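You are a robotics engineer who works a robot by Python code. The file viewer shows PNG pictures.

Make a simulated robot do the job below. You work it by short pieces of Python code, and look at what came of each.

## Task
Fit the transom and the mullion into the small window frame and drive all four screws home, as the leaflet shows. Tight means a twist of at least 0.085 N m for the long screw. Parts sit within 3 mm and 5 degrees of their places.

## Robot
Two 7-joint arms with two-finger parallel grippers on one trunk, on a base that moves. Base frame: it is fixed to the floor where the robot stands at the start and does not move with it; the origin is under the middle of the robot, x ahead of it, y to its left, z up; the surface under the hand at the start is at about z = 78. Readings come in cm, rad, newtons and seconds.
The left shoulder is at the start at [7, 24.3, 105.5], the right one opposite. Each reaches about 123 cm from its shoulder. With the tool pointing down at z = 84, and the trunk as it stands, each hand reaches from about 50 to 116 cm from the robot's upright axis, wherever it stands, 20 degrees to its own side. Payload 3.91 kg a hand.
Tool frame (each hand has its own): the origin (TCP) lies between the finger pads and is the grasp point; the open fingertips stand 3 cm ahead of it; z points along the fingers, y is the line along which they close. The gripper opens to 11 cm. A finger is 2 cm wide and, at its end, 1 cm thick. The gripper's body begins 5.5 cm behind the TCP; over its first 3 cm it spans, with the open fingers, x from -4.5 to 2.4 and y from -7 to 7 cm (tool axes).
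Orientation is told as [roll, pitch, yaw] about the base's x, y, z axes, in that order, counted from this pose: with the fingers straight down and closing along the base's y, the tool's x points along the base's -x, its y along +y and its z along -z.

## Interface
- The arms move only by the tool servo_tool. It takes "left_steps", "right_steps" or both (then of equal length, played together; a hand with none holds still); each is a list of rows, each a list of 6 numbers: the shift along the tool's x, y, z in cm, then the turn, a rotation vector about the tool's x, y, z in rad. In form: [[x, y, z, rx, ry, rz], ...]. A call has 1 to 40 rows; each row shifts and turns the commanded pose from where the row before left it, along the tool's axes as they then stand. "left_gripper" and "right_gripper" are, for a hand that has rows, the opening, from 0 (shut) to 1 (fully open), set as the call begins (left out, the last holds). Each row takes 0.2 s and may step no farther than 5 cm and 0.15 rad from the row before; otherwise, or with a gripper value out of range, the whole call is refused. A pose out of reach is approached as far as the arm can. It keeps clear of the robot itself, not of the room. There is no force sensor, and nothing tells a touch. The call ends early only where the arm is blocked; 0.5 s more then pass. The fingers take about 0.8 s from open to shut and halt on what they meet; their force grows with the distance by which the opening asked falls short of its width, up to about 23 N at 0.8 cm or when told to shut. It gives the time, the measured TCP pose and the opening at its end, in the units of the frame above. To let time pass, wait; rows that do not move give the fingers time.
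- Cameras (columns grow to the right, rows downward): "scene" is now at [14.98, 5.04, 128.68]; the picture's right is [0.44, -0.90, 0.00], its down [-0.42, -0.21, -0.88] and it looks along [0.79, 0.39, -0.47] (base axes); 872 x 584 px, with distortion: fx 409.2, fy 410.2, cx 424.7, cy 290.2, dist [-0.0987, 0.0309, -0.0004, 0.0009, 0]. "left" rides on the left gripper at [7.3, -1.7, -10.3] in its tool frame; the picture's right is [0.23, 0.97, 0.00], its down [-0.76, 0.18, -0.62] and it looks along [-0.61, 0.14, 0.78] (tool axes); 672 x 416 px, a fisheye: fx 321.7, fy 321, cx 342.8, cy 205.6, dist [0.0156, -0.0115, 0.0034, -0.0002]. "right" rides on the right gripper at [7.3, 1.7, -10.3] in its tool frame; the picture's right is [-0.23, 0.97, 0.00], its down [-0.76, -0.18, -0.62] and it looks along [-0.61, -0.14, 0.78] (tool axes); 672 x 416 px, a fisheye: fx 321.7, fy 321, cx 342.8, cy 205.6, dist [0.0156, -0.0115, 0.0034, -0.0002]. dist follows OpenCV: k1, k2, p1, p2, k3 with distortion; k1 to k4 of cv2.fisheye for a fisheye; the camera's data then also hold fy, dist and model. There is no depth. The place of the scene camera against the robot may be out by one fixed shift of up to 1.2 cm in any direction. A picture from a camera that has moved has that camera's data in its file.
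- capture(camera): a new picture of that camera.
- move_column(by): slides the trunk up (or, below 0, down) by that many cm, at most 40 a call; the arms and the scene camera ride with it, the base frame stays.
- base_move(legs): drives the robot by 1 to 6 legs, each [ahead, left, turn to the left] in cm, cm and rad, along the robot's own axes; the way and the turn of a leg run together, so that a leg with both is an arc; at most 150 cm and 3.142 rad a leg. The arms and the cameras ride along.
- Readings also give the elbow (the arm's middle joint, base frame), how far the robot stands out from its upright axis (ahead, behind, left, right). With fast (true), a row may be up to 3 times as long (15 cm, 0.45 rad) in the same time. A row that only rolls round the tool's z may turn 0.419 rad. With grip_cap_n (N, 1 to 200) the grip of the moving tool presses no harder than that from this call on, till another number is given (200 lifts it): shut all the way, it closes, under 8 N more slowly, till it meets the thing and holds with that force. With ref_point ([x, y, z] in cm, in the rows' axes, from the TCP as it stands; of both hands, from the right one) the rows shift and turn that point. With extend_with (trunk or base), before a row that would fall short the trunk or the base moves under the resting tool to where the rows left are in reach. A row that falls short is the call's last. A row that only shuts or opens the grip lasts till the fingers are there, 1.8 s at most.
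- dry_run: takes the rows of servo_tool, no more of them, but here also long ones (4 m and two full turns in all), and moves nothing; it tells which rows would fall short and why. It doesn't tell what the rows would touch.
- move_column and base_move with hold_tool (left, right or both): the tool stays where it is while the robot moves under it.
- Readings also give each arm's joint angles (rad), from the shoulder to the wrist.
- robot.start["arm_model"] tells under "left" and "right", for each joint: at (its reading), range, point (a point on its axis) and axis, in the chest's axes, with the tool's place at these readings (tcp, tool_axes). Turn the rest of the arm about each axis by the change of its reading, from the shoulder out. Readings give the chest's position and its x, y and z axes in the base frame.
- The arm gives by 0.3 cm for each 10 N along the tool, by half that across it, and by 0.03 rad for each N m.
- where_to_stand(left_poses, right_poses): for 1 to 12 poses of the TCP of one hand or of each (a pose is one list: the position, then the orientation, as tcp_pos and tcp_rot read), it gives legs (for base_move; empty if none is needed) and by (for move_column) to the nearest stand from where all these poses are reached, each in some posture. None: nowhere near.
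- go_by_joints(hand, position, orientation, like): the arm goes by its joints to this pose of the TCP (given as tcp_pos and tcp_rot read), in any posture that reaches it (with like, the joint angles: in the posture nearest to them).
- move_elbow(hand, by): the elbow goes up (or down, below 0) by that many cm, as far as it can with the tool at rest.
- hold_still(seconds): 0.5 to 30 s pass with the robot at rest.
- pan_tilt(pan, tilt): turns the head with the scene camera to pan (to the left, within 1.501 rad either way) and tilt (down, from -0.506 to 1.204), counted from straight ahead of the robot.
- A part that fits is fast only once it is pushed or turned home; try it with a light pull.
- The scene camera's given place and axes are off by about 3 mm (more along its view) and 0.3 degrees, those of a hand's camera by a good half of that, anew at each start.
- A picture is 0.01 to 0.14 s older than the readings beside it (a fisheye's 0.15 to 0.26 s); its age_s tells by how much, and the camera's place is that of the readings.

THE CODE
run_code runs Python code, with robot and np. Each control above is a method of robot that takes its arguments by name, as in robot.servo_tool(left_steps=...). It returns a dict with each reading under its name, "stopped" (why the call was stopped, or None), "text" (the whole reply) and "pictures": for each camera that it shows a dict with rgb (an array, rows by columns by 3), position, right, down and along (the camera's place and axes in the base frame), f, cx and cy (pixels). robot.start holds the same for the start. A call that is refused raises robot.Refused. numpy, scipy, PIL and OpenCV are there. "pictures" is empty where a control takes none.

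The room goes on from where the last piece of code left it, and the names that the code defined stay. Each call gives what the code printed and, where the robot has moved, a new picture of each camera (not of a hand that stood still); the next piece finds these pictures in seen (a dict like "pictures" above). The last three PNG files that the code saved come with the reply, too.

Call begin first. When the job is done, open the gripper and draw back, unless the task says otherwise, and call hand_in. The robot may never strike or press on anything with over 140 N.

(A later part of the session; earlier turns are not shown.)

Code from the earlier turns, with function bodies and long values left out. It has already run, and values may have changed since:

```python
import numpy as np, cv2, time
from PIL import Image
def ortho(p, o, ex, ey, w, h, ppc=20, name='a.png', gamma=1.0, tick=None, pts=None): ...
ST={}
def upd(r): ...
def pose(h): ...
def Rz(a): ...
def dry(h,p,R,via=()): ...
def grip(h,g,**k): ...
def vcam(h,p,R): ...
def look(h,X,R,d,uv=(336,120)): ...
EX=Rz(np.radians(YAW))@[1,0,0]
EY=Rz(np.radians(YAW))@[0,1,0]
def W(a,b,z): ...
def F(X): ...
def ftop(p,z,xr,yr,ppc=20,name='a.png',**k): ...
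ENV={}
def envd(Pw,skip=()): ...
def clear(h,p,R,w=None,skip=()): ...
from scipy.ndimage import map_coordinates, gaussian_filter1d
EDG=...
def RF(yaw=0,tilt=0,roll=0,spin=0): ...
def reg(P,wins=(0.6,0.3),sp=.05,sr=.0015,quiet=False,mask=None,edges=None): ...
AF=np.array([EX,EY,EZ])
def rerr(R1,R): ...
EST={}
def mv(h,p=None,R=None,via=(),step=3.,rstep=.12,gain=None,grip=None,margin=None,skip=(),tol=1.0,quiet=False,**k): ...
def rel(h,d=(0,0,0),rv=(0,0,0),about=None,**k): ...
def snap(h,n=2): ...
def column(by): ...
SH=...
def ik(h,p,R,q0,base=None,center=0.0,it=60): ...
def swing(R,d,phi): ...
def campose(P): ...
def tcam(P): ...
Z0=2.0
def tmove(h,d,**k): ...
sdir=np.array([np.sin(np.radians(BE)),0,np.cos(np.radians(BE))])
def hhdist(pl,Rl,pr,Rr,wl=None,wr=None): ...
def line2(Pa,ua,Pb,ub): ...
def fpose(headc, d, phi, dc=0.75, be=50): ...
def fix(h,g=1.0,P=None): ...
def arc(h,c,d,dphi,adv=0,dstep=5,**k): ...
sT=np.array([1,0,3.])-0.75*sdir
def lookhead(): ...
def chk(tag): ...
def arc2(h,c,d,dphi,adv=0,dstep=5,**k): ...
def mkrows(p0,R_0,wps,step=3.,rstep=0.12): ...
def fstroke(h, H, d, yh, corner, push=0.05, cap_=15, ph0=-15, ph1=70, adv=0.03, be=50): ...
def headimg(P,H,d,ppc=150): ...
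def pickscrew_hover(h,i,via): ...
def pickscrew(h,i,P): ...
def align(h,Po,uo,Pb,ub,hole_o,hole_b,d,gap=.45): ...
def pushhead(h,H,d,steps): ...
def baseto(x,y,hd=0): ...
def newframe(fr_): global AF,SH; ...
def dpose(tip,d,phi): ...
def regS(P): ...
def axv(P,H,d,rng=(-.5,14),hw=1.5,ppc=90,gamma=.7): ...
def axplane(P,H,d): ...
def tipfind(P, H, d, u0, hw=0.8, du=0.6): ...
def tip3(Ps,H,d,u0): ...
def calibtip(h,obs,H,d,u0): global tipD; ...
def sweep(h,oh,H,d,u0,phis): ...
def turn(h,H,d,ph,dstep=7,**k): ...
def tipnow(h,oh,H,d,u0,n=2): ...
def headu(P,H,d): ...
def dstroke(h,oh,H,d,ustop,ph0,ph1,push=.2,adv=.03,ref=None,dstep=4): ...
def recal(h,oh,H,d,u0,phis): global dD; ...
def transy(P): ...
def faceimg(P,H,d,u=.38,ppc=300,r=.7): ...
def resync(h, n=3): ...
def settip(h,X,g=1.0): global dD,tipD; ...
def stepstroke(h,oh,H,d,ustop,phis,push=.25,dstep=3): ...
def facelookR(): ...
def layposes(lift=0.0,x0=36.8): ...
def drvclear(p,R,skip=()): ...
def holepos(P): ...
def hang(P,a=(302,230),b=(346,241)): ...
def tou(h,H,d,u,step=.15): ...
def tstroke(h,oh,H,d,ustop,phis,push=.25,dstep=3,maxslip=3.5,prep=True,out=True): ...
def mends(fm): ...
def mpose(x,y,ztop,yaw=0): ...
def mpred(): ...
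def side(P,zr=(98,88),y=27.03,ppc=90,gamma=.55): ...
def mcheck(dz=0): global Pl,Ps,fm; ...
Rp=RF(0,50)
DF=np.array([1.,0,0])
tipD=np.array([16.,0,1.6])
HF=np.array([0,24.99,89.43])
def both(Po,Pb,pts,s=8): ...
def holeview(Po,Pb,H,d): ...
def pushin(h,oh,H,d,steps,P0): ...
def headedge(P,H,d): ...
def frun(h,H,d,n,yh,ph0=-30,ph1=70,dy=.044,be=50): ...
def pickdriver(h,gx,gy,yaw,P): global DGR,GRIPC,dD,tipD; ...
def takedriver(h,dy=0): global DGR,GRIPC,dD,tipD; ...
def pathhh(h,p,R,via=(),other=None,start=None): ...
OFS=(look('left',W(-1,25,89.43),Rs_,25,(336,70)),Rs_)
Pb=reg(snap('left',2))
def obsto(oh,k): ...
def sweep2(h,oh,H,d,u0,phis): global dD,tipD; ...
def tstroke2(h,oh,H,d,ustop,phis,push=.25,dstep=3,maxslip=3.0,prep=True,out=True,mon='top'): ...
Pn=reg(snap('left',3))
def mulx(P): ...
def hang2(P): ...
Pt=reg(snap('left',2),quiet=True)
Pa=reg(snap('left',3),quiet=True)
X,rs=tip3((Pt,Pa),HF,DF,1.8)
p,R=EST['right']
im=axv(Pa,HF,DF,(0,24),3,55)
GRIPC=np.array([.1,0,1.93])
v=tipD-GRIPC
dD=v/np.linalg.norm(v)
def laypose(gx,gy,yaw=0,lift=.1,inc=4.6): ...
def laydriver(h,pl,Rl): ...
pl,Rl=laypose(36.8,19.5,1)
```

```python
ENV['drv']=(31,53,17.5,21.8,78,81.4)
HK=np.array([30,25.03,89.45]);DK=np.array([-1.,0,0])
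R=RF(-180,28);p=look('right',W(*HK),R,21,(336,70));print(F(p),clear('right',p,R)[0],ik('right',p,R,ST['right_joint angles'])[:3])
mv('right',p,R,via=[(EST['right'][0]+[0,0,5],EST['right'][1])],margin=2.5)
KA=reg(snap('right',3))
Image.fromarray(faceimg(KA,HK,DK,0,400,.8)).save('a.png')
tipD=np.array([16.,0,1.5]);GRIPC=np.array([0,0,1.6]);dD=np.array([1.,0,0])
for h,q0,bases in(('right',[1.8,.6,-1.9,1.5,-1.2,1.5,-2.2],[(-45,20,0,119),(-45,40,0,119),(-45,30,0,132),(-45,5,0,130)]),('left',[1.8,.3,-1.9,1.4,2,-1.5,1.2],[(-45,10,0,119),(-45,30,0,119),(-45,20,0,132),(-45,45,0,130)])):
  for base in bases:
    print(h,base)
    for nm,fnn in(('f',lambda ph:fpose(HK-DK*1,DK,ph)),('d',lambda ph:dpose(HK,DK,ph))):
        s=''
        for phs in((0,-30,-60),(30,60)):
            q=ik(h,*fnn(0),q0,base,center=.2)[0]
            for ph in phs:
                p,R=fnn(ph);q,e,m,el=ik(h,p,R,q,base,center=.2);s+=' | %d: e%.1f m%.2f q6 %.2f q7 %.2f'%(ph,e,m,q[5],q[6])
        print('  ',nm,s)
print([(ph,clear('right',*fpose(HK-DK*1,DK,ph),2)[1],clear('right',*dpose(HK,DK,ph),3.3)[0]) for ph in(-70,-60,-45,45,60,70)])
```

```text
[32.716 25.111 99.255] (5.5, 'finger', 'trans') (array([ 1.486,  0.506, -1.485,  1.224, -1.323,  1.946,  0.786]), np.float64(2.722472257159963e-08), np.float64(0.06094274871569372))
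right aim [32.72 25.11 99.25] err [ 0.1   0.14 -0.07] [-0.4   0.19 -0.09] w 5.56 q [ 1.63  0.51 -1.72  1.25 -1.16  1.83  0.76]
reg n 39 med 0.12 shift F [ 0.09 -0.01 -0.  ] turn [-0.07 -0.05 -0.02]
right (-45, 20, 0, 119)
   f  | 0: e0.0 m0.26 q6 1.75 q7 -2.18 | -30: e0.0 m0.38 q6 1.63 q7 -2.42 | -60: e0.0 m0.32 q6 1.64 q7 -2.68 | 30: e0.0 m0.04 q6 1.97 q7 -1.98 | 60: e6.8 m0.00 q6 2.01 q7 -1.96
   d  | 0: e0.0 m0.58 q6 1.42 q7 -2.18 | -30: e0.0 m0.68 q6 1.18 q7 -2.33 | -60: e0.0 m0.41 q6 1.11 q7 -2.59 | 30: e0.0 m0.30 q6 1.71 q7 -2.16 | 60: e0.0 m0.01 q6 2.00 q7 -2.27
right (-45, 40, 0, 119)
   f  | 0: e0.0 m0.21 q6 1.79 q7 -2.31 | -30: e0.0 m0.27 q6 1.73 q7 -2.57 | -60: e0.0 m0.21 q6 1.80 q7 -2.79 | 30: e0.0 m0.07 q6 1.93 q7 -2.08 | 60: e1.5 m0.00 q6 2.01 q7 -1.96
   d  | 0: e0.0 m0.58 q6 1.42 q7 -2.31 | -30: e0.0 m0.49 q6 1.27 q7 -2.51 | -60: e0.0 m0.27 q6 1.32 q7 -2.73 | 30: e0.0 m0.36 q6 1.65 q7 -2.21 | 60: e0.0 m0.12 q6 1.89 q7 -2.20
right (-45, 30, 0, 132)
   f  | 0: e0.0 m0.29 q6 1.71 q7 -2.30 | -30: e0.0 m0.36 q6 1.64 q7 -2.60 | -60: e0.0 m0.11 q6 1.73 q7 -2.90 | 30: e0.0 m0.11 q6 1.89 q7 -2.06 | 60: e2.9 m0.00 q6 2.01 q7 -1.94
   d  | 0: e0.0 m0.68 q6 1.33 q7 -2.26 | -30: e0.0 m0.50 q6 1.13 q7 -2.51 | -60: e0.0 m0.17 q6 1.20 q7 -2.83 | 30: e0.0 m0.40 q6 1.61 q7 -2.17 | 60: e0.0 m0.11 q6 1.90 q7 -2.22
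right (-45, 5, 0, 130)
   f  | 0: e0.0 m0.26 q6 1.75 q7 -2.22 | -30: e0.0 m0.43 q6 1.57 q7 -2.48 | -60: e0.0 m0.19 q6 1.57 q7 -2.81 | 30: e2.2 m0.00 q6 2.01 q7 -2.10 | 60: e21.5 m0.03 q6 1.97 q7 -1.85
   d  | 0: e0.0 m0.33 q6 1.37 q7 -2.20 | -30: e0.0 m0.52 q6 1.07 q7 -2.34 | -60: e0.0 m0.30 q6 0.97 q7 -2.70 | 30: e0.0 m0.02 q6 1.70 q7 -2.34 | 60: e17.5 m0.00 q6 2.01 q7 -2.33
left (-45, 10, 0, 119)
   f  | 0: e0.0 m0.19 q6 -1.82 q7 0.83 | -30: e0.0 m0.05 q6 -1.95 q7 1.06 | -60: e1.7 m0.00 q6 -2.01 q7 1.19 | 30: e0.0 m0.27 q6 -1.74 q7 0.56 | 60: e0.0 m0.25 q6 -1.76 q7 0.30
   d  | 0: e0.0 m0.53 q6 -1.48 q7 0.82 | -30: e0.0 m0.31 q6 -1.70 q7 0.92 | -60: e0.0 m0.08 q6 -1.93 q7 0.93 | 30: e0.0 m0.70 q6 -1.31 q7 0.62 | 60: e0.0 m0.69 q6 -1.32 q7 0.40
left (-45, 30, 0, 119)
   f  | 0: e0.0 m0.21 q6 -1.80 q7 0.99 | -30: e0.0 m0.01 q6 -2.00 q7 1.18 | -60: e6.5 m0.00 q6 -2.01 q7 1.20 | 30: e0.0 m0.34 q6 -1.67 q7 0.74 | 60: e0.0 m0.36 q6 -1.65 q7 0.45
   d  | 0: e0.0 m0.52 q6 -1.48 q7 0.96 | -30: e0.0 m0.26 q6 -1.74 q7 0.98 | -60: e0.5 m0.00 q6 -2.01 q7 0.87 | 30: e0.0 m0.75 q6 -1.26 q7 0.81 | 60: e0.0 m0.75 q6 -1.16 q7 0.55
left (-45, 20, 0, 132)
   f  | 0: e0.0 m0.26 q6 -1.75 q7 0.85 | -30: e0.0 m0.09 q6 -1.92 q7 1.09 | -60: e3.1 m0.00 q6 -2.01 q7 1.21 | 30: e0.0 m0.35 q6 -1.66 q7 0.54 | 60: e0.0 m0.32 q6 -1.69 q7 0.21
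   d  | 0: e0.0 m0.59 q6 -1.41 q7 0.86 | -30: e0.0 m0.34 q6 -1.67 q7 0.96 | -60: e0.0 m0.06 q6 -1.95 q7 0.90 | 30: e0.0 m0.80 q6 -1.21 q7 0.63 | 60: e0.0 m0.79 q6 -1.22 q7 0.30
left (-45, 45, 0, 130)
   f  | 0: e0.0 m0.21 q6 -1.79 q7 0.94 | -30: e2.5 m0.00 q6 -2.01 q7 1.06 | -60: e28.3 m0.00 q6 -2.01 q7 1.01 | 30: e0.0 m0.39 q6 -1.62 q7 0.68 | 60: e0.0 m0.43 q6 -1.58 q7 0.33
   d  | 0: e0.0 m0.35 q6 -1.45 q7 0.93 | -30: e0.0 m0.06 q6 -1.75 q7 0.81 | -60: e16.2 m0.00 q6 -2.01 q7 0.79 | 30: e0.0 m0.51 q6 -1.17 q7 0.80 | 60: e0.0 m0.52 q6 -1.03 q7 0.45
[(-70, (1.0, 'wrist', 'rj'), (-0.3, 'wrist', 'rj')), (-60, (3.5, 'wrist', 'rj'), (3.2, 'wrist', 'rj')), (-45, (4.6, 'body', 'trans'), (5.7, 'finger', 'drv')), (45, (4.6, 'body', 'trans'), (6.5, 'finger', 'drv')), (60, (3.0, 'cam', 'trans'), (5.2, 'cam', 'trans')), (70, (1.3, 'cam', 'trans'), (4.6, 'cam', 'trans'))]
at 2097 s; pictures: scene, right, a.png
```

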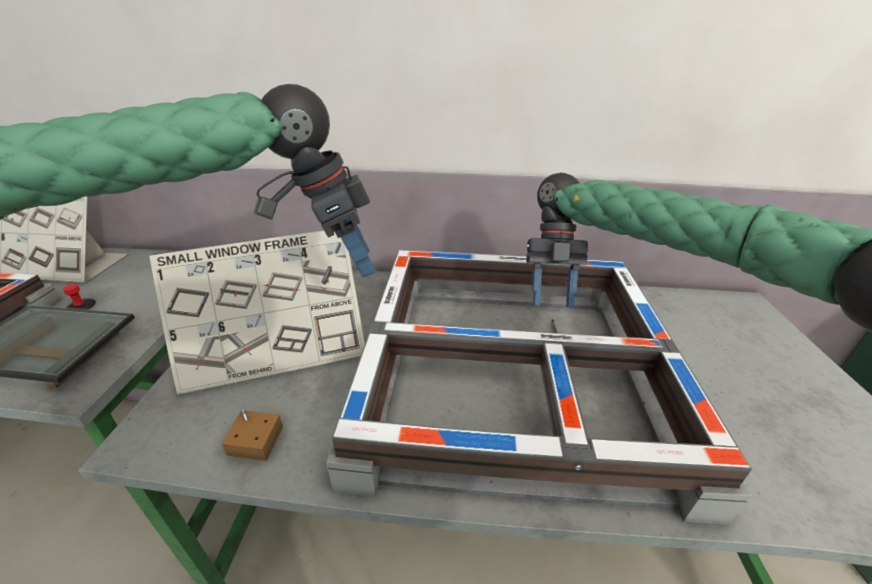

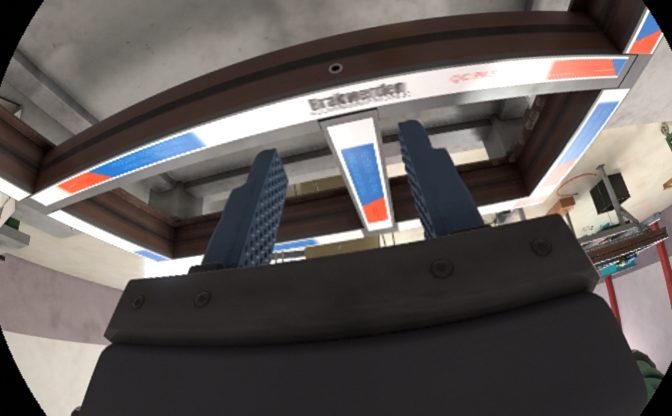

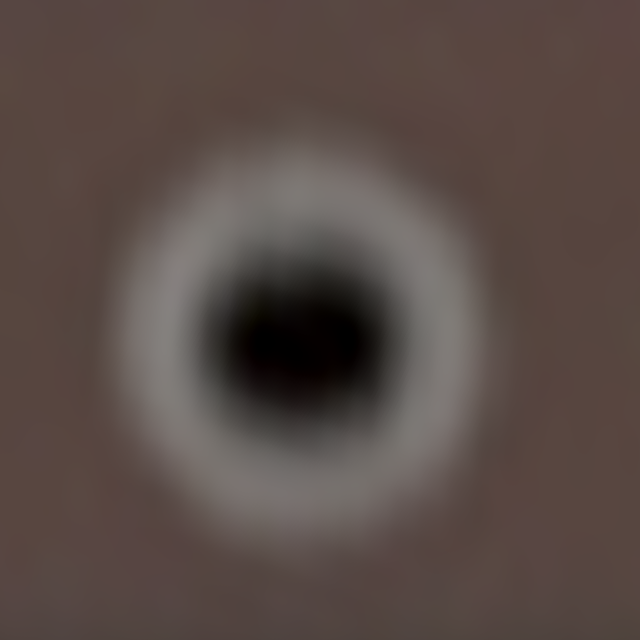

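```python
HK=np.array([30,24.99,89.42])
def armclear(el,p,R):
    w=p+R@[0,0,-19];t=np.linspace(0,1,30)[:,None];P=W(*el)*(1-t)+w*t;best=(99,)
    for q,r in zip(P,7-2*t[:,0]):
        d=envd(q[None]);k=min(d,key=d.get);best=min(best,(round(d[k]-r,1),k))
    return best
mv('right',W(20,10,112),RF(-120,0),via=[(EST['right'][0]+[0,0,8],RF(-180,15))],margin=3)
Rs_=RF(90,45);OKS=(look('right',W(31.5,25,89.42),Rs_,26,(336,70)),Rs_)
Rs_=RF(-270,45)
Rs2=RF(45,35);OKS2=(look('right',W(31.5,25,89.42),Rs2,27,(336,70)),Rs2)
Rt_=RF(-180,-15);OKT=(look('right',W(30.5,25,89.42),Rt_,22,(336,70)),Rt_)
for o in(OKS,OKT): print(F(o[0]).round(1),F(vcam('right',*o)['position']).round(1),clear('right',*o)[0],'f',[hhdist(*fpose(HK-DK*u,DK,ph),*o,wl=1.8)[0][0] for u in(1,7) for ph in(-10,10,60)],'d',[hhdist(*dpose(HK-DK*u,DK,ph),*o,wl=3.3)[0][0] for u in(0,) for ph in(-25,-15,0,30,65)])
for base in[(-50,15,0,119),(-50,25,0,119),(-50,20,0,130)]:
    print(base)
    for nm,fnn in(('f',lambda ph:fpose(HK-DK*1,DK,ph)),('w',lambda ph:fpose(HK-DK*7.3,DK,ph)),('d',lambda ph:dpose(HK,DK,ph))):
        q=ik('left',*fnn(0),[1.8,.3,-1.9,1.4,2,-1.5,1.2],base,center=.2)[0]
        for ph in((-25,10,45,65) if nm!='w' else (10,)):
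            p,R=fnn(ph);q,e,m,el=ik('left',p,R,q,base,center=.2);print('  ',nm,ph,'e%.1f m%.2f'%(e,m),el.round(0),armclear(el,p,R),[c for c in clear('left',p,R,2) if c[1]!='finger'][0])
    for o in(OKS,OKT):
        q,e,m,el=ik('right',*o,[1.5,.8,-1.6,1.5,-2,1.2,2.5 if o is OKS else 1],base,center=.2);print('   obs',q.round(2),round(e,2),round(m,2),el.round(0))
```

```text
right aim [ 20.  10. 112.] err [-0.12  0.14  0.07] [ 0.06  0.1  -0.32] w 5.56 q [ 1.78  1.   -1.6   1.86 -1.43  1.67 -0.18]
[ 31.2  15.3 100.6] [ 29.5   2.8 102.8] (6.7, 'finger', 'trans') f [0.4, 2.8, 8.8, 3.8, 6.4, 10.0] d [-0.5, 0.8, 3.4, 9.2, 13.3]
[25.8 25.  99.4] [ 30.1  23.3 111.4] (5.2, 'finger', 'trans') f [2.5, 2.0, 6.4, 6.0, 5.7, 10.6] d [7.9, 6.8, 5.9, 7.8, 9.3]
(-50, 15, 0, 119)
   f -25 e0.0 m0.03 [ 10.  49. 121.] (np.float64(12.8), 'trans') (5.3, 'body', 'trans')
   f 10 e0.0 m0.19 [  7.  59. 114.] (np.float64(11.7), 'trans') (6.6, 'body', 'trans')
   f 45 e0.0 m0.24 [  2.  62. 103.] (np.float64(5.0), 'trans') (4.6, 'body', 'trans')
   f 65 e0.0 m0.20 [ 0. 61. 96.] (np.float64(-1.7), 'near') (4.4, 'cam', 'trans')
   w 10 e0.0 m0.10 [  9.  52. 114.] (np.float64(12.3), 'trans') (11.3, 'wrist', 'far')
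   d -25 e0.0 m0.34 [ 10.  49. 118.] (np.float64(15.1), 'trans') (8.9, 'cam', 'trans')
   d 10 e0.0 m0.58 [  6.  59. 112.] (np.float64(13.6), 'lj') (10.6, 'cam', 'trans')
   d 45 e0.0 m0.70 [ 1. 62. 99.] (np.float64(1.4), 'near') (8.4, 'cam', 'trans')
   d 65 e0.0 m0.66 [-1. 58. 91.] (np.float64(-6.6), 'near') (6.2, 'cam', 'trans')
   obs [ 1.5   0.64 -1.57  1.65 -1.14  0.9   2.41] 0.0 0.59 [  2. -39. 116.]
   obs [ 1.7   0.31 -1.76  1.73 -1.73  1.37  1.44] 0.0 0.64 [  8. -23. 126.]
(-50, 25, 0, 119)
   f -25 e0.0 m0.00 [ 10.  51. 119.] (np.float64(12.4), 'trans') (5.3, 'body', 'trans')
   f 10 e0.0 m0.20 [  9.  61. 113.] (np.float64(11.3), 'trans') (6.6, 'body', 'trans')
   f 45 e0.0 m0.28 [  5.  66. 101.] (np.float64(3.6), 'lj') (4.6, 'body', 'trans')
   f 65 e0.0 m0.26 [ 2. 65. 95.] (np.float64(-3.0), 'lj') (4.4, 'cam', 'trans')
   w 10 e0.0 m0.11 [ 10.  55. 112.] (np.float64(11.8), 'trans') (11.3, 'wrist', 'far')
   d -25 e0.0 m0.31 [ 10.  50. 118.] (np.float64(14.9), 'trans') (8.9, 'cam', 'trans')
   d 10 e0.0 m0.59 [  8.  62. 111.] (np.float64(13.4), 'lj') (10.6, 'cam', 'trans')
   d 45 e0.0 m0.76 [ 4. 66. 99.] (np.float64(1.7), 'lj') (8.4, 'cam', 'trans')
   d 65 e0.0 m0.71 [ 0. 63. 91.] (np.float64(-6.8), 'near') (6.2, 'cam', 'trans')
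   obs [ 1.46  0.78 -1.52  1.68 -1.09  0.98  2.29] 0.0 0.71 [ -3. -35. 115.]
   obs [ 1.69  0.49 -1.75  1.84 -1.76  1.38  1.37] 0.0 0.63 [  5. -22. 124.]
(-50, 20, 0, 130)
   f -25 e0.0 m0.06 [ 10.  48. 122.] (np.float64(13.2), 'trans') (5.3, 'body', 'trans')
   f 10 e0.0 m0.24 [  7.  58. 118.] (np.float64(12.7), 'trans') (6.6, 'body', 'trans')
   f 45 e0.0 m0.28 [  3.  62. 108.] (np.float64(6.7), 'trans') (4.6, 'body', 'trans')
   f 65 e0.0 m0.23 [  0.  61. 103.] (np.float64(1.8), 'trans') (4.4, 'cam', 'trans')
   w 10 e0.0 m0.15 [  9.  51. 117.] (np.float64(12.8), 'far') (11.3, 'wrist', 'far')
   d -25 e0.0 m0.37 [  9.  48. 121.] (np.float64(15.7), 'trans') (8.9, 'cam', 'trans')
   d 10 e0.0 m0.65 [  6.  59. 115.] (np.float64(15.0), 'trans') (10.6, 'cam', 'trans')
   d 45 e0.0 m0.77 [  1.  61. 105.] (np.float64(6.8), 'near') (8.4, 'cam', 'trans')
   d 65 e0.0 m0.70 [-2. 58. 98.] (np.float64(0.3), 'near') (6.2, 'cam', 'trans')
   obs [ 1.3   0.69 -1.49  1.63 -1.22  0.9   2.29] 0.0 0.71 [ -1. -36. 119.]
   obs [ 1.53  0.4  -1.77  1.76 -1.9   1.33  1.43] 0.0 0.68 [  8. -22. 128.]
at 2100 s; pictures: scene, right
```

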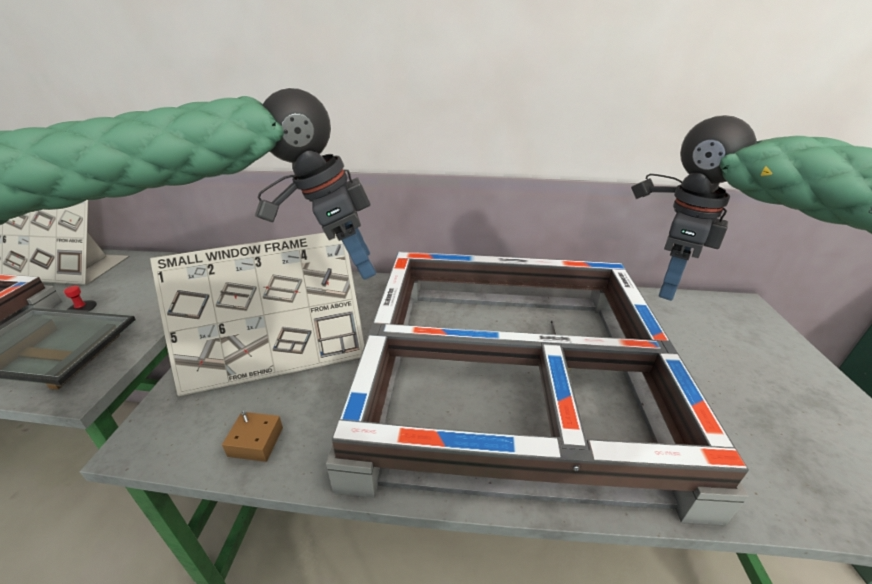

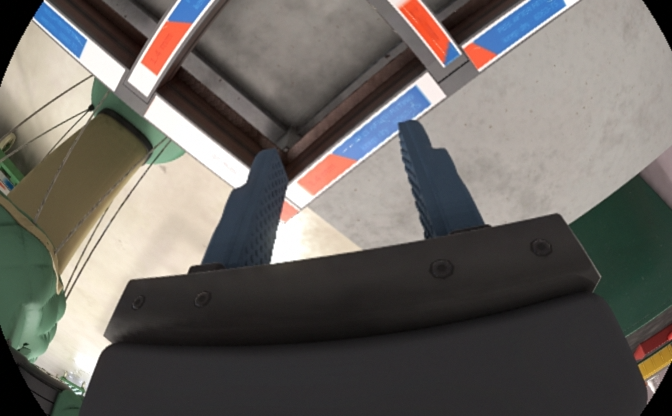

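```python
mv('right',W(10,0,114),RF(-120,0),margin=5)
baseto(-58,58)
upd(robot.pan_tilt(pan=0.1,tilt=0.6))
pp=W(*SH[3])-Rp@[0,0,Z0]
print(clear('left',pp,Rp,2.4),ik('left',pp,Rp,ST['left_joint angles'],center=.1))
P=pickscrew_hover('left',3,[(W(7,80,108),RF(-20,35)),(W(6,83,98),RF(0,50))])
print(armclear(F(ST['left_elbow']),*pose('left')))
```

```text
right aim [ 10.  -0. 114.] err [0.06 0.01 0.15] [ 0.1  -0.06  0.2 ] w 5.56 q [ 1.8   1.26 -1.55  2.03 -1.41  1.74 -0.26]
base [-58.21   58.514   0.29 ] L [ 11.441  74.732 115.98 ] R [  7.046  15.67  113.9  ]
[(-1.0, 'finger', 'scr'), (4.9, 'cam', 'table'), (5.2, 'body', 'sb'), (8.7, 'wrist', 'sb')] (array([ 1.055,  1.083, -1.526,  2.296,  0.234, -1.221,  1.471]), np.float64(4.104919791298582e-14), np.float64(0.21680700967741995), array([-26.076, 128.242, 106.064]))
left aim [ 7.64 82.89 88.81] err [ 0.18  0.34 -0.16] [-0.3   0.09 -0.06] w 2.52 q [ 1.45  1.08 -1.89  2.34  0.31 -1.2   1.62]
[ 3.076 -0.291  4.442] [-23.058 128.455 115.12 ]
(np.float64(16.7), 'sb')
at 2109 s; pictures: scene, right, left, a.png
```

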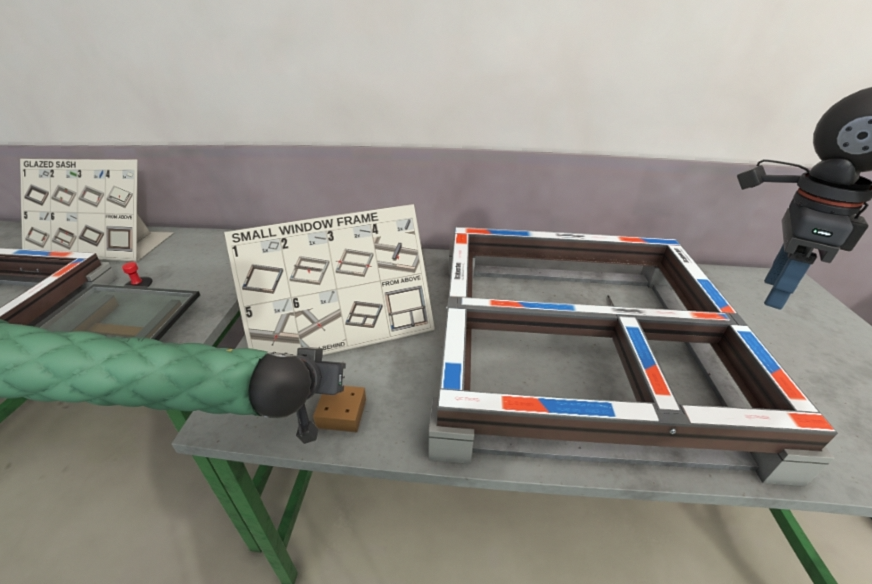

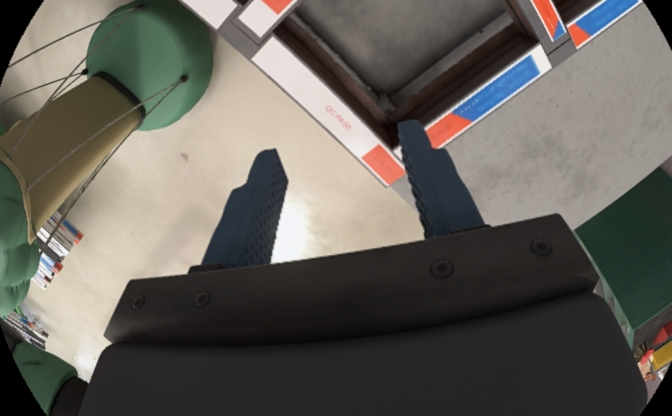

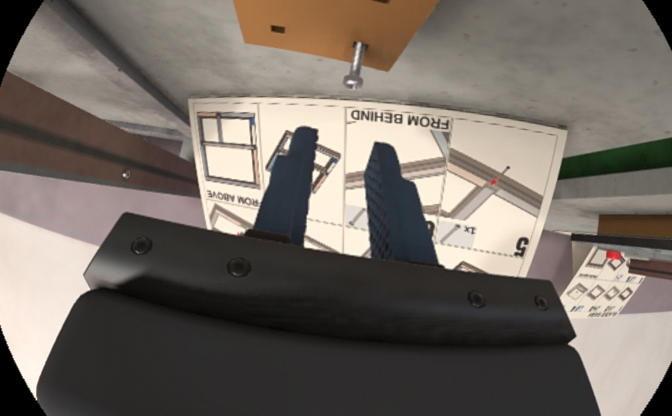

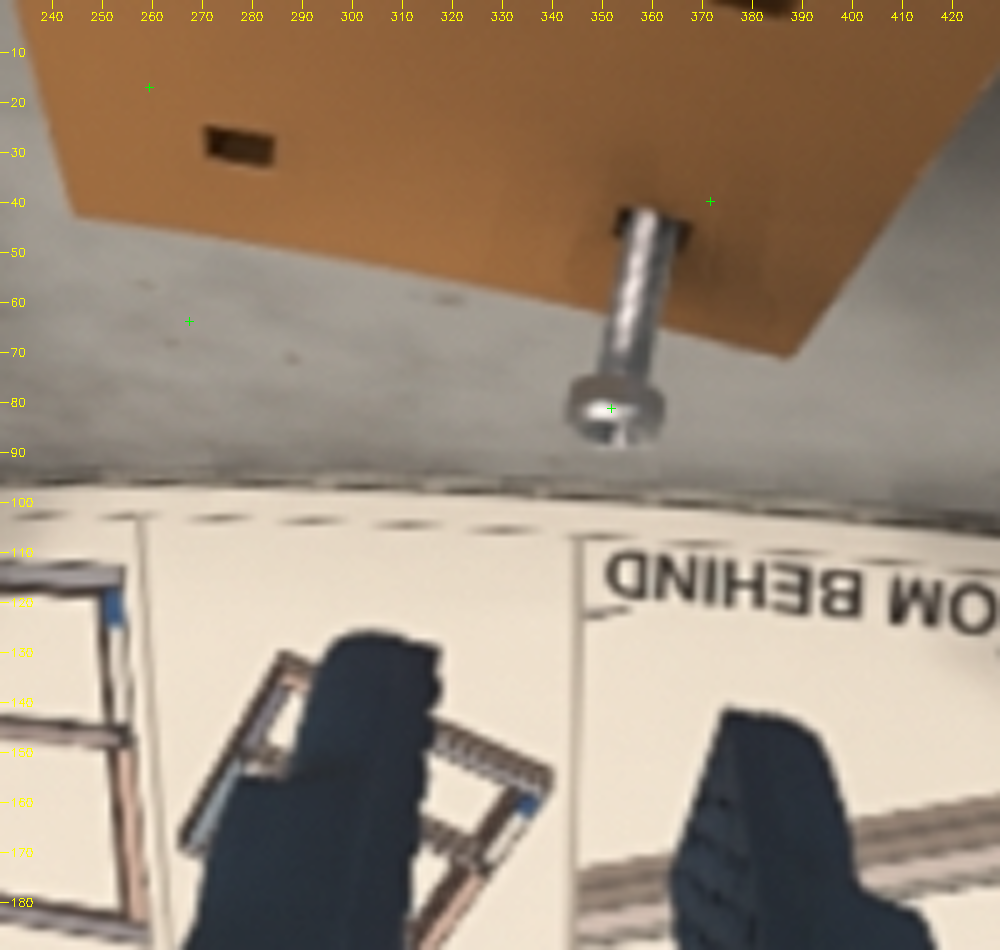

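```python
S3=pickscrew('left',3,P)
```

```text
left aim [ 7.5  82.76 85.46] err [ 0.12  0.04 -0.11] [-0.15  0.05 -0.15] w 2.52 q [ 1.41  1.06 -1.91  2.32  0.24 -1.19  1.65]
[ 0.132 -0.118 -0.203]
left width 0.82
left aim [ 7.5  82.76 86.46] err [ 0.14  0.23 -0.13] [-0.11  0.22 -0.04] w 0.82 q [ 1.42  1.07 -1.9   2.33  0.27 -1.2   1.64]
left aim [ 7.5  82.76 92.46] err [ 0.09  0.25 -0.02] [-0.19  0.22 -0.13] w 0.82 q [ 1.51  1.09 -1.86  2.38  0.39 -1.23  1.58]
0.82
at 2116 s; pictures: scene, left, a.png
```

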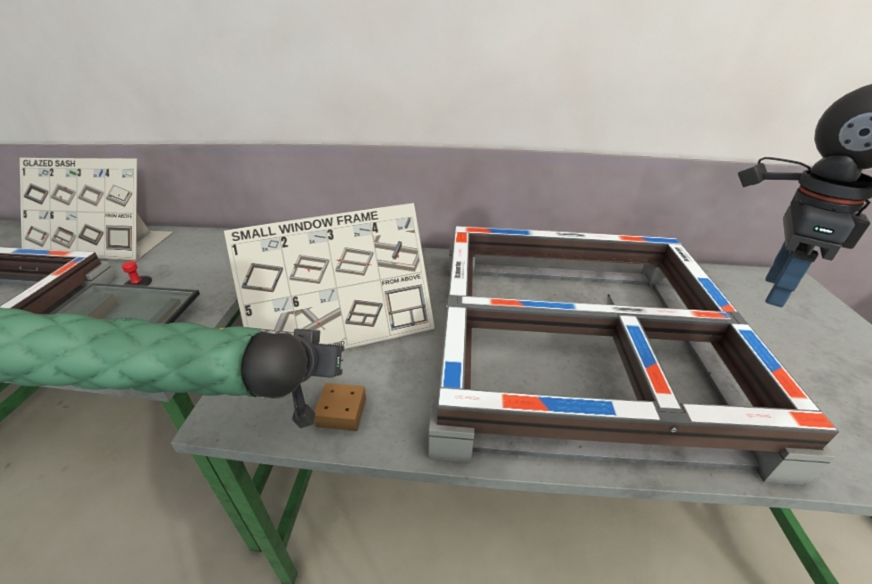

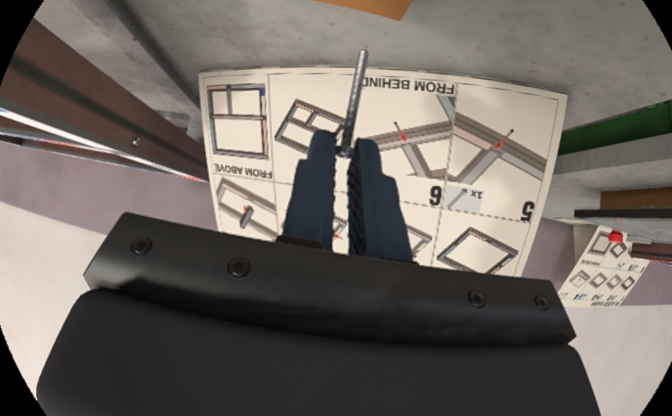

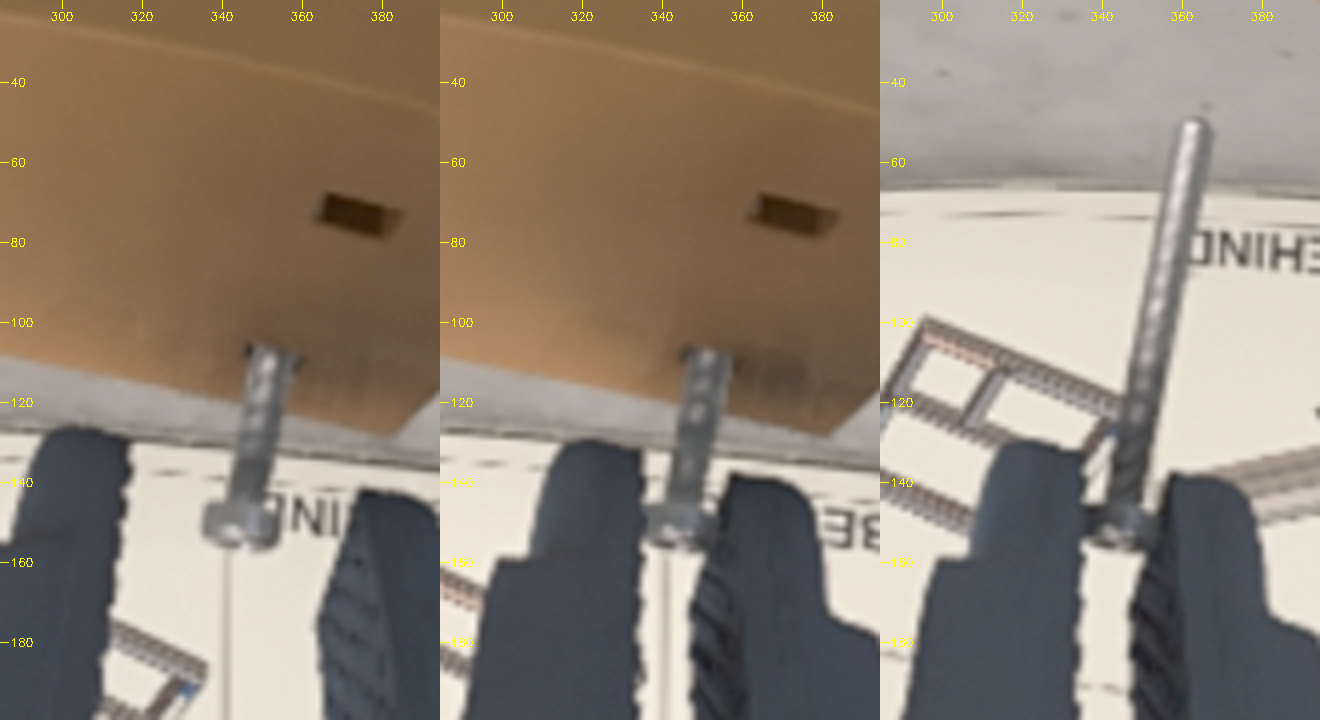

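```python
mv('left',W(14,78,114),RF(0,10),via=[(W(9,80,103),RF(0,35))],margin=3,step=2)
baseto(-50,15)
column(12)
upd(robot.pan_tilt(pan=0.1,tilt=0.7))
print(ST['left_grip_width'],np.round(ST['left_joint angles'],2),F(ST['left_elbow']))
pw,Rw=fpose(HK-DK*7.3,DK,12);print(F(pw),clear('left',pw,Rw,1)[:2])
r=dry('left',pw,Rw,via=[(pw+[0,0,14],swing(RF(0,-25),DK,12))])
```

```text
left aim [ 14.  78. 114.] err [-0.12  0.15 -0.12] [ 0.17 -0.37 -0.14] w 0.82 q [ 1.86  0.87 -1.66  2.    1.63 -1.54  1.12]
base [-50.084  15.133   0.404] L [ 22.234  35.048 113.91 ] R [ 15.045 -27.158 114.03 ]
chest z 131.25 L [ 22.173  35.134 125.92 ] R [ 15.142 -27.181 125.98 ]
0.82 [ 1.86  0.87 -1.65  2.    1.63 -1.54  1.12] [ -6.96   78.781 141.62 ]
[39.244 25.334 91.039] [(6.5, 'finger', 'trans'), (11.3, 'wrist', 'far')]
every row is in reach
at 2125 s; pictures: scene, right, left
```

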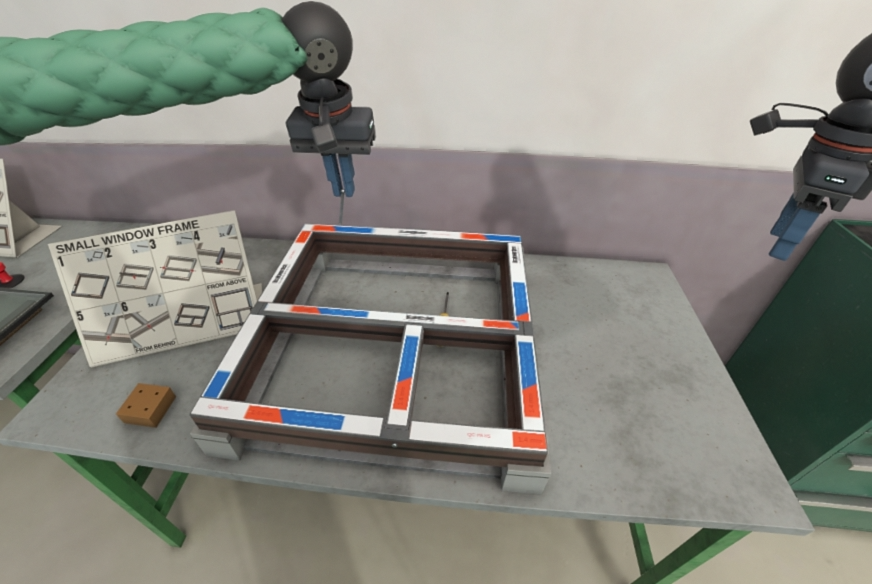

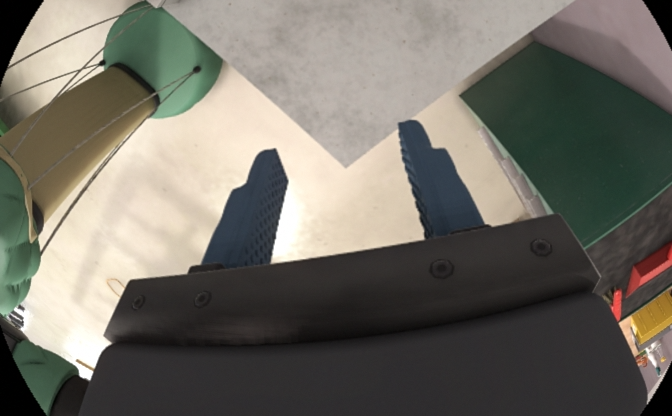

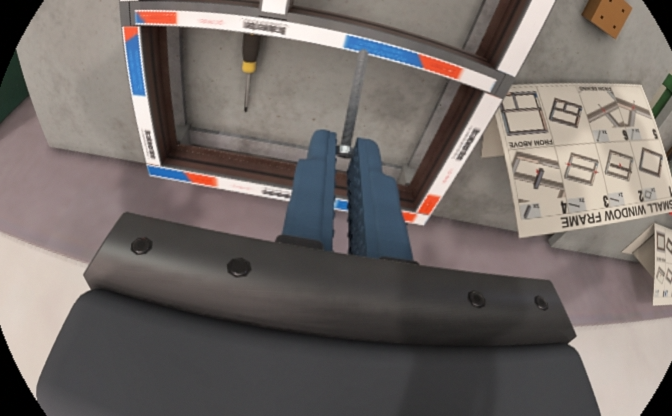

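```python
mv('left',pw+[0,0,14],swing(RF(0,-25),DK,12),margin=4,step=2.5,rstep=.08);print(F(ST['left_elbow']),armclear(F(ST['left_elbow']),*pose('left')))
mv('left',pw+AF.T@[1,0,5],Rw,margin=3,step=2,rstep=.08);print(F(ST['left_elbow']),armclear(F(ST['left_elbow']),*pose('left')))
mv('left',pw,Rw,margin=3,step=1.5);print(F(ST['left_elbow']),armclear(F(ST['left_elbow']),*pose('left')))
Rs_=RF(-252,50);OKS=(look('right',W(31.5,25,89.42),Rs_,28,(336,70)),Rs_)
print(F(OKS[0]).round(1),F(vcam('right',*OKS)['position']).round(1),clear('right',*OKS)[0],[hhdist(*fpose(HK-DK*u,DK,12),*OKS,wl=1.8)[0] for u in(1,4,7)])
via=[(W(22,-15,118),RF(-165,5)),(W(28,-5,111),RF(-210,20)),(OKS[0]+AF.T@[0,-5,4],RF(-245,42))]
print(pathhh('right',*OKS,via=via))
mv('right',*OKS,via=via,margin=4,step=2.5,rstep=.1);print(F(ST['right_elbow']),armclear(F(ST['right_elbow']),*pose('right')))
Po=reg(snap('left',3));Pb=reg(snap('right',3))
p,R=campose(Po);pts=[p+R@sT,p+R@(sT+5*sdir),W(*HK)]
both(Po,Pb,pts)
```

```text
left aim [ 39.24  25.33 105.04] err [ 0.03 -0.22  0.12] [ 0.12 -0.08 -0.02] w 0.82 q [ 1.52  0.45 -1.65  1.2   2.   -1.65  0.69]
[  7.122  59.856 128.4  ] (np.float64(27.7), 'trans')
left aim [40.24 25.33 96.04] err [ 0.04 -0.05  0.16] [-0.07 -0.04  0.21] w 0.82 q [ 1.42  0.31 -1.7   0.89  2.1  -1.83  0.52]
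[  8.993  52.872 122.73 ] (np.float64(16.6), 'far')
left aim [39.24 25.33 91.04] err [ 0.12 -0.1  -0.11] [ 0.02 -0.06  0.14] w 0.82 q [ 1.36  0.3  -1.7   0.87  2.06 -1.78  0.49]
[  8.211  51.864 120.18 ] (np.float64(12.6), 'far')
[ 34.9  13.  100.6] [ 37.2   0.5 101.7] (6.9, 'finger', 'trans') [(4.2, 'body', 'finger'), (4.2, 'body', 'finger'), (5.2, 'body', 'finger')]
(5.4, 'body', 'finger')
right aim [ 34.92  13.01 100.57] err [-0.19 -0.02  0.34] [-0.03  0.34  0.4 ] w 5.56 q [ 1.34  0.59 -1.55  1.44 -0.91  1.07  1.83]
[  2.845 -35.836 121.03 ] (np.float64(17.1), 'rj')
reg: too few edges 0
reg n 10 med 0.01 shift F [-0.01  0.   -0.01] turn [ 0.05 -0.    0.01]
[[344.9, 149.9], [362.6, 53.5], [373.1, 17.8]]
[[258.7, 75.7], [319.1, 68.5], [345.7, 66.8]]
at 2139 s; pictures: scene, right, left, a.png
```

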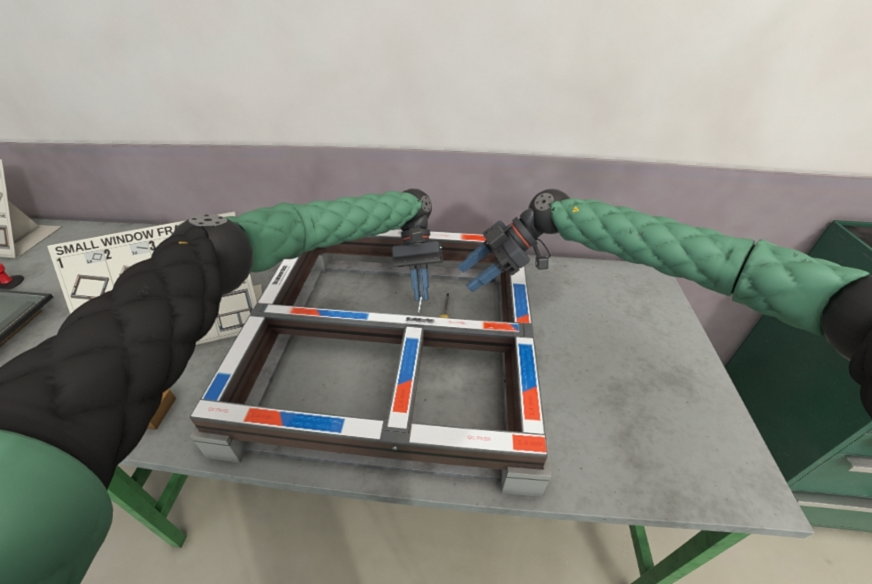

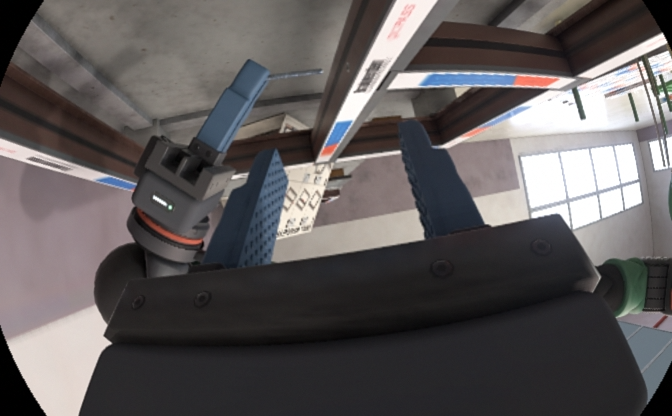

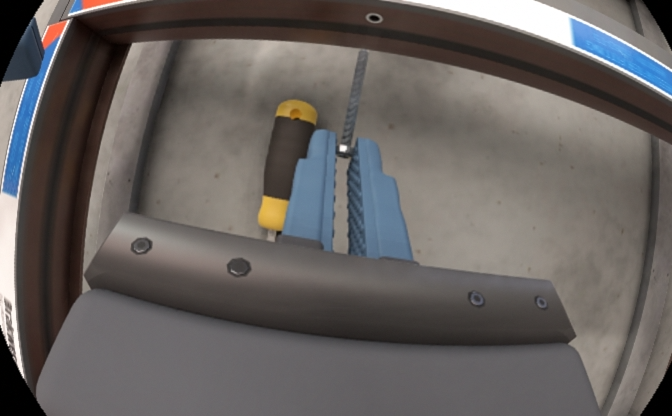

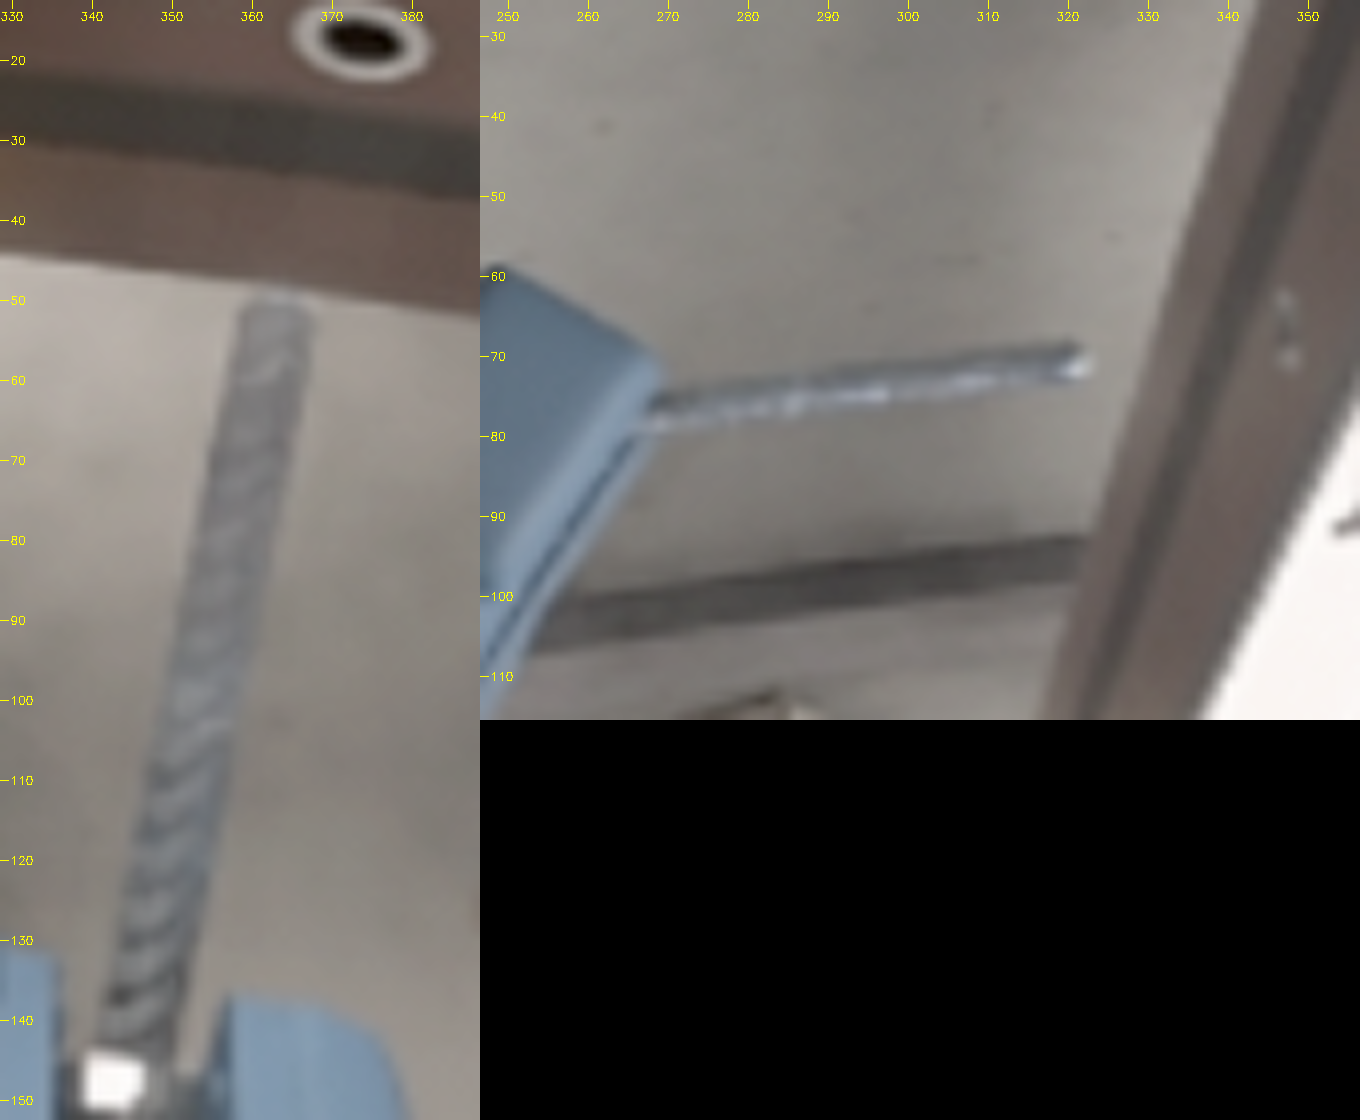

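```python
hole,tipT,dT=align('left',Po,[(363.2,50.4),(346.3,137.6)],Pb,[(322.6,70.7),(271.6,77.2)],(373.8,17.8),(347.6,66.7),DK)
Po=reg(snap('left',3));Pb=reg(snap('right',3))
holeview(Po,Pb,HK,DK)
print(EDG)
```

```text
[29.878 25.02  89.369] [array([ 0.2, -1.1]), array([-0.6, -0.3])]
tip [32.268 24.83  89.695] dir [-1.     0.003 -0.016]
tool [ 4.444 -0.029  5.584] [0.756 0.01  0.655]
shift [-1.941  0.19  -0.325] turn [0.    0.889 0.151]
left aim [37.35 25.52 90.58] err [-0.14 -0.06  0.08] [ 0.08  0.22 -0.05] w 0.82 q [ 1.35  0.34 -1.7   0.96  2.06 -1.77  0.54]
reg: too few edges 0
reg n 10 med 0.02 shift F [-0.01 -0.01 -0.01] turn [0.07 0.   0.01]
{'n_out': [0, 0.29, [(7, 22), (28.5, 34), (53, 61.3)], 1], 'n_in': [0, np.float64(3.7053942093231966), [(7, 22), (28.5, 34), (53, 61.3)], -1], 'n1': [1, np.float64(5.619226923552673), [(1.1, 2.9)], 1], 'n2': [1, np.float64(22.584568263944426), [(0.8, 3.2)], -1], 'n3': [1, np.float64(27.571640699907135), [(0.8, 3.2)], 1], 'n4': [1, np.float64(34.257254903684554), [(1.1, 2.9)], -1], 'n5': [1, np.float64(51.83947307798977), [(1.1, 2.9)], 1], 'n6': [1, np.float64(61.8052764501514), [(0.8, 3.2)], -1], 'r_out': [1, 0.29, [(4.8, 6.1), (24.6, 25.6), (44.2, 49)], 1], 'r_in': [1, np.float64(3.70023210862917), [(4.8, 6.1), (24.6, 25.6), (44.2, 49)], -1], 'r1': [0, np.float64(6.4995683722071975), [(1.1, 2.9)], -1], 'r2': [0, np.float64(24.051777891106312), [(1.1, 2.9)], 1], 'r3': [0, np.float64(25.85531583702296), [(0.8, 3.2)], -1], 'r5': [0, np.float64(43.24091299433599), [(1.1, 2.9)], 1], 'l_in': [1, np.float64(58.28588846168432), [(11, 25.5), (31, 37)], 1], 'l_out': [1, np.float64(61.70150204976113), [(11, 25.5), (31, 37)], -1], 'l1': [0, np.float64(9.99351738420374), [(59.3, 61.1)], 1], 'l2': [0, np.float64(25.79832816221388), [(59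, 61.4)], -1], 'l3': [0, np.float64(30.176598138929897), [(59, 61.4)], 1]}
at 2141 s; pictures: scene, left, a.png
```

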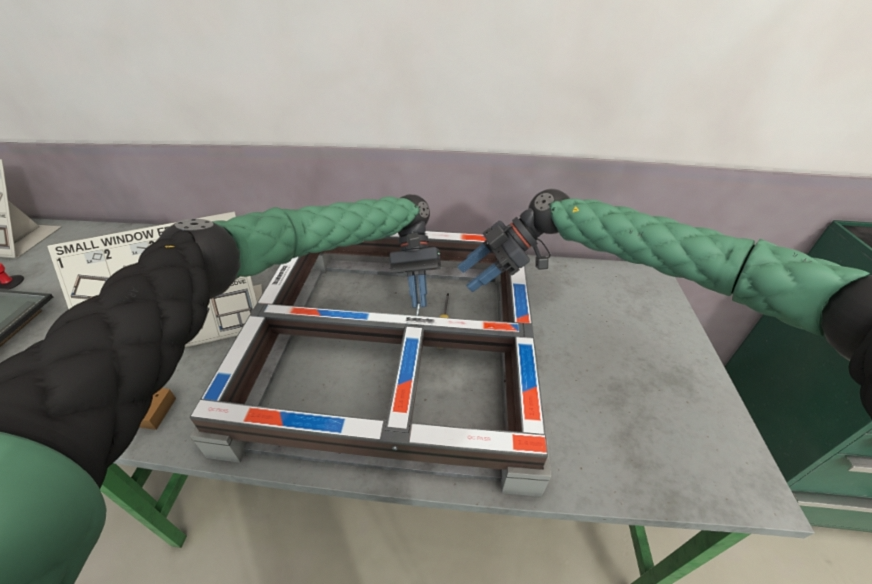

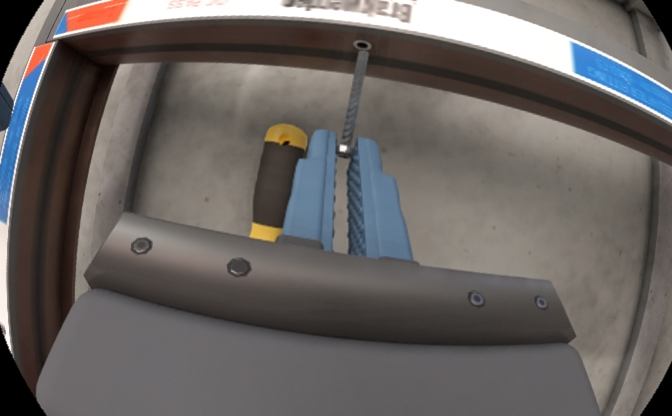

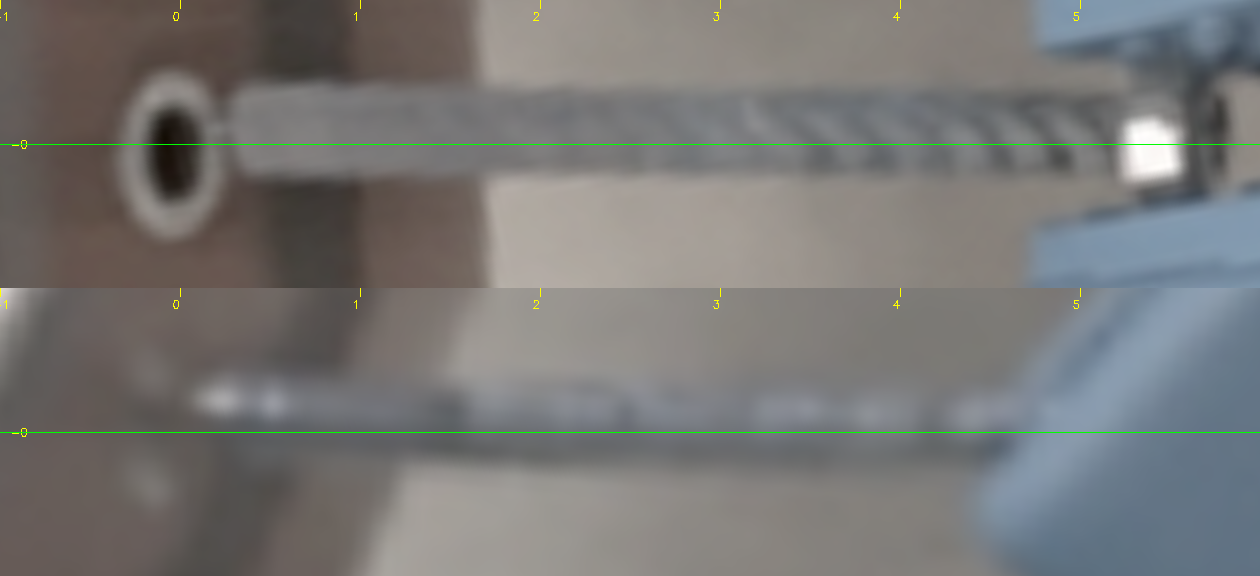

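```python
def shiftv(h,Ps,vs,H,d):
    es=[axplane(P,H,d)[1] for P in Ps];dw=AF.T@d
    off=np.linalg.solve(np.array(es+[dw]),list(vs)+[0]);print('shift',(AF@off).round(2));rel(h,AF@off,quiet=True)
shiftv('left',(Po,Pb),(.13,.06),HK,DK)
Po=reg(snap('left',3),quiet=True);Pb=reg(snap('right',4),quiet=True)
holeview(Po,Pb,HK,DK)
```

```text
shift [ 0.   -0.13 -0.  ]
at 2143 s; pictures: scene, a.png
```

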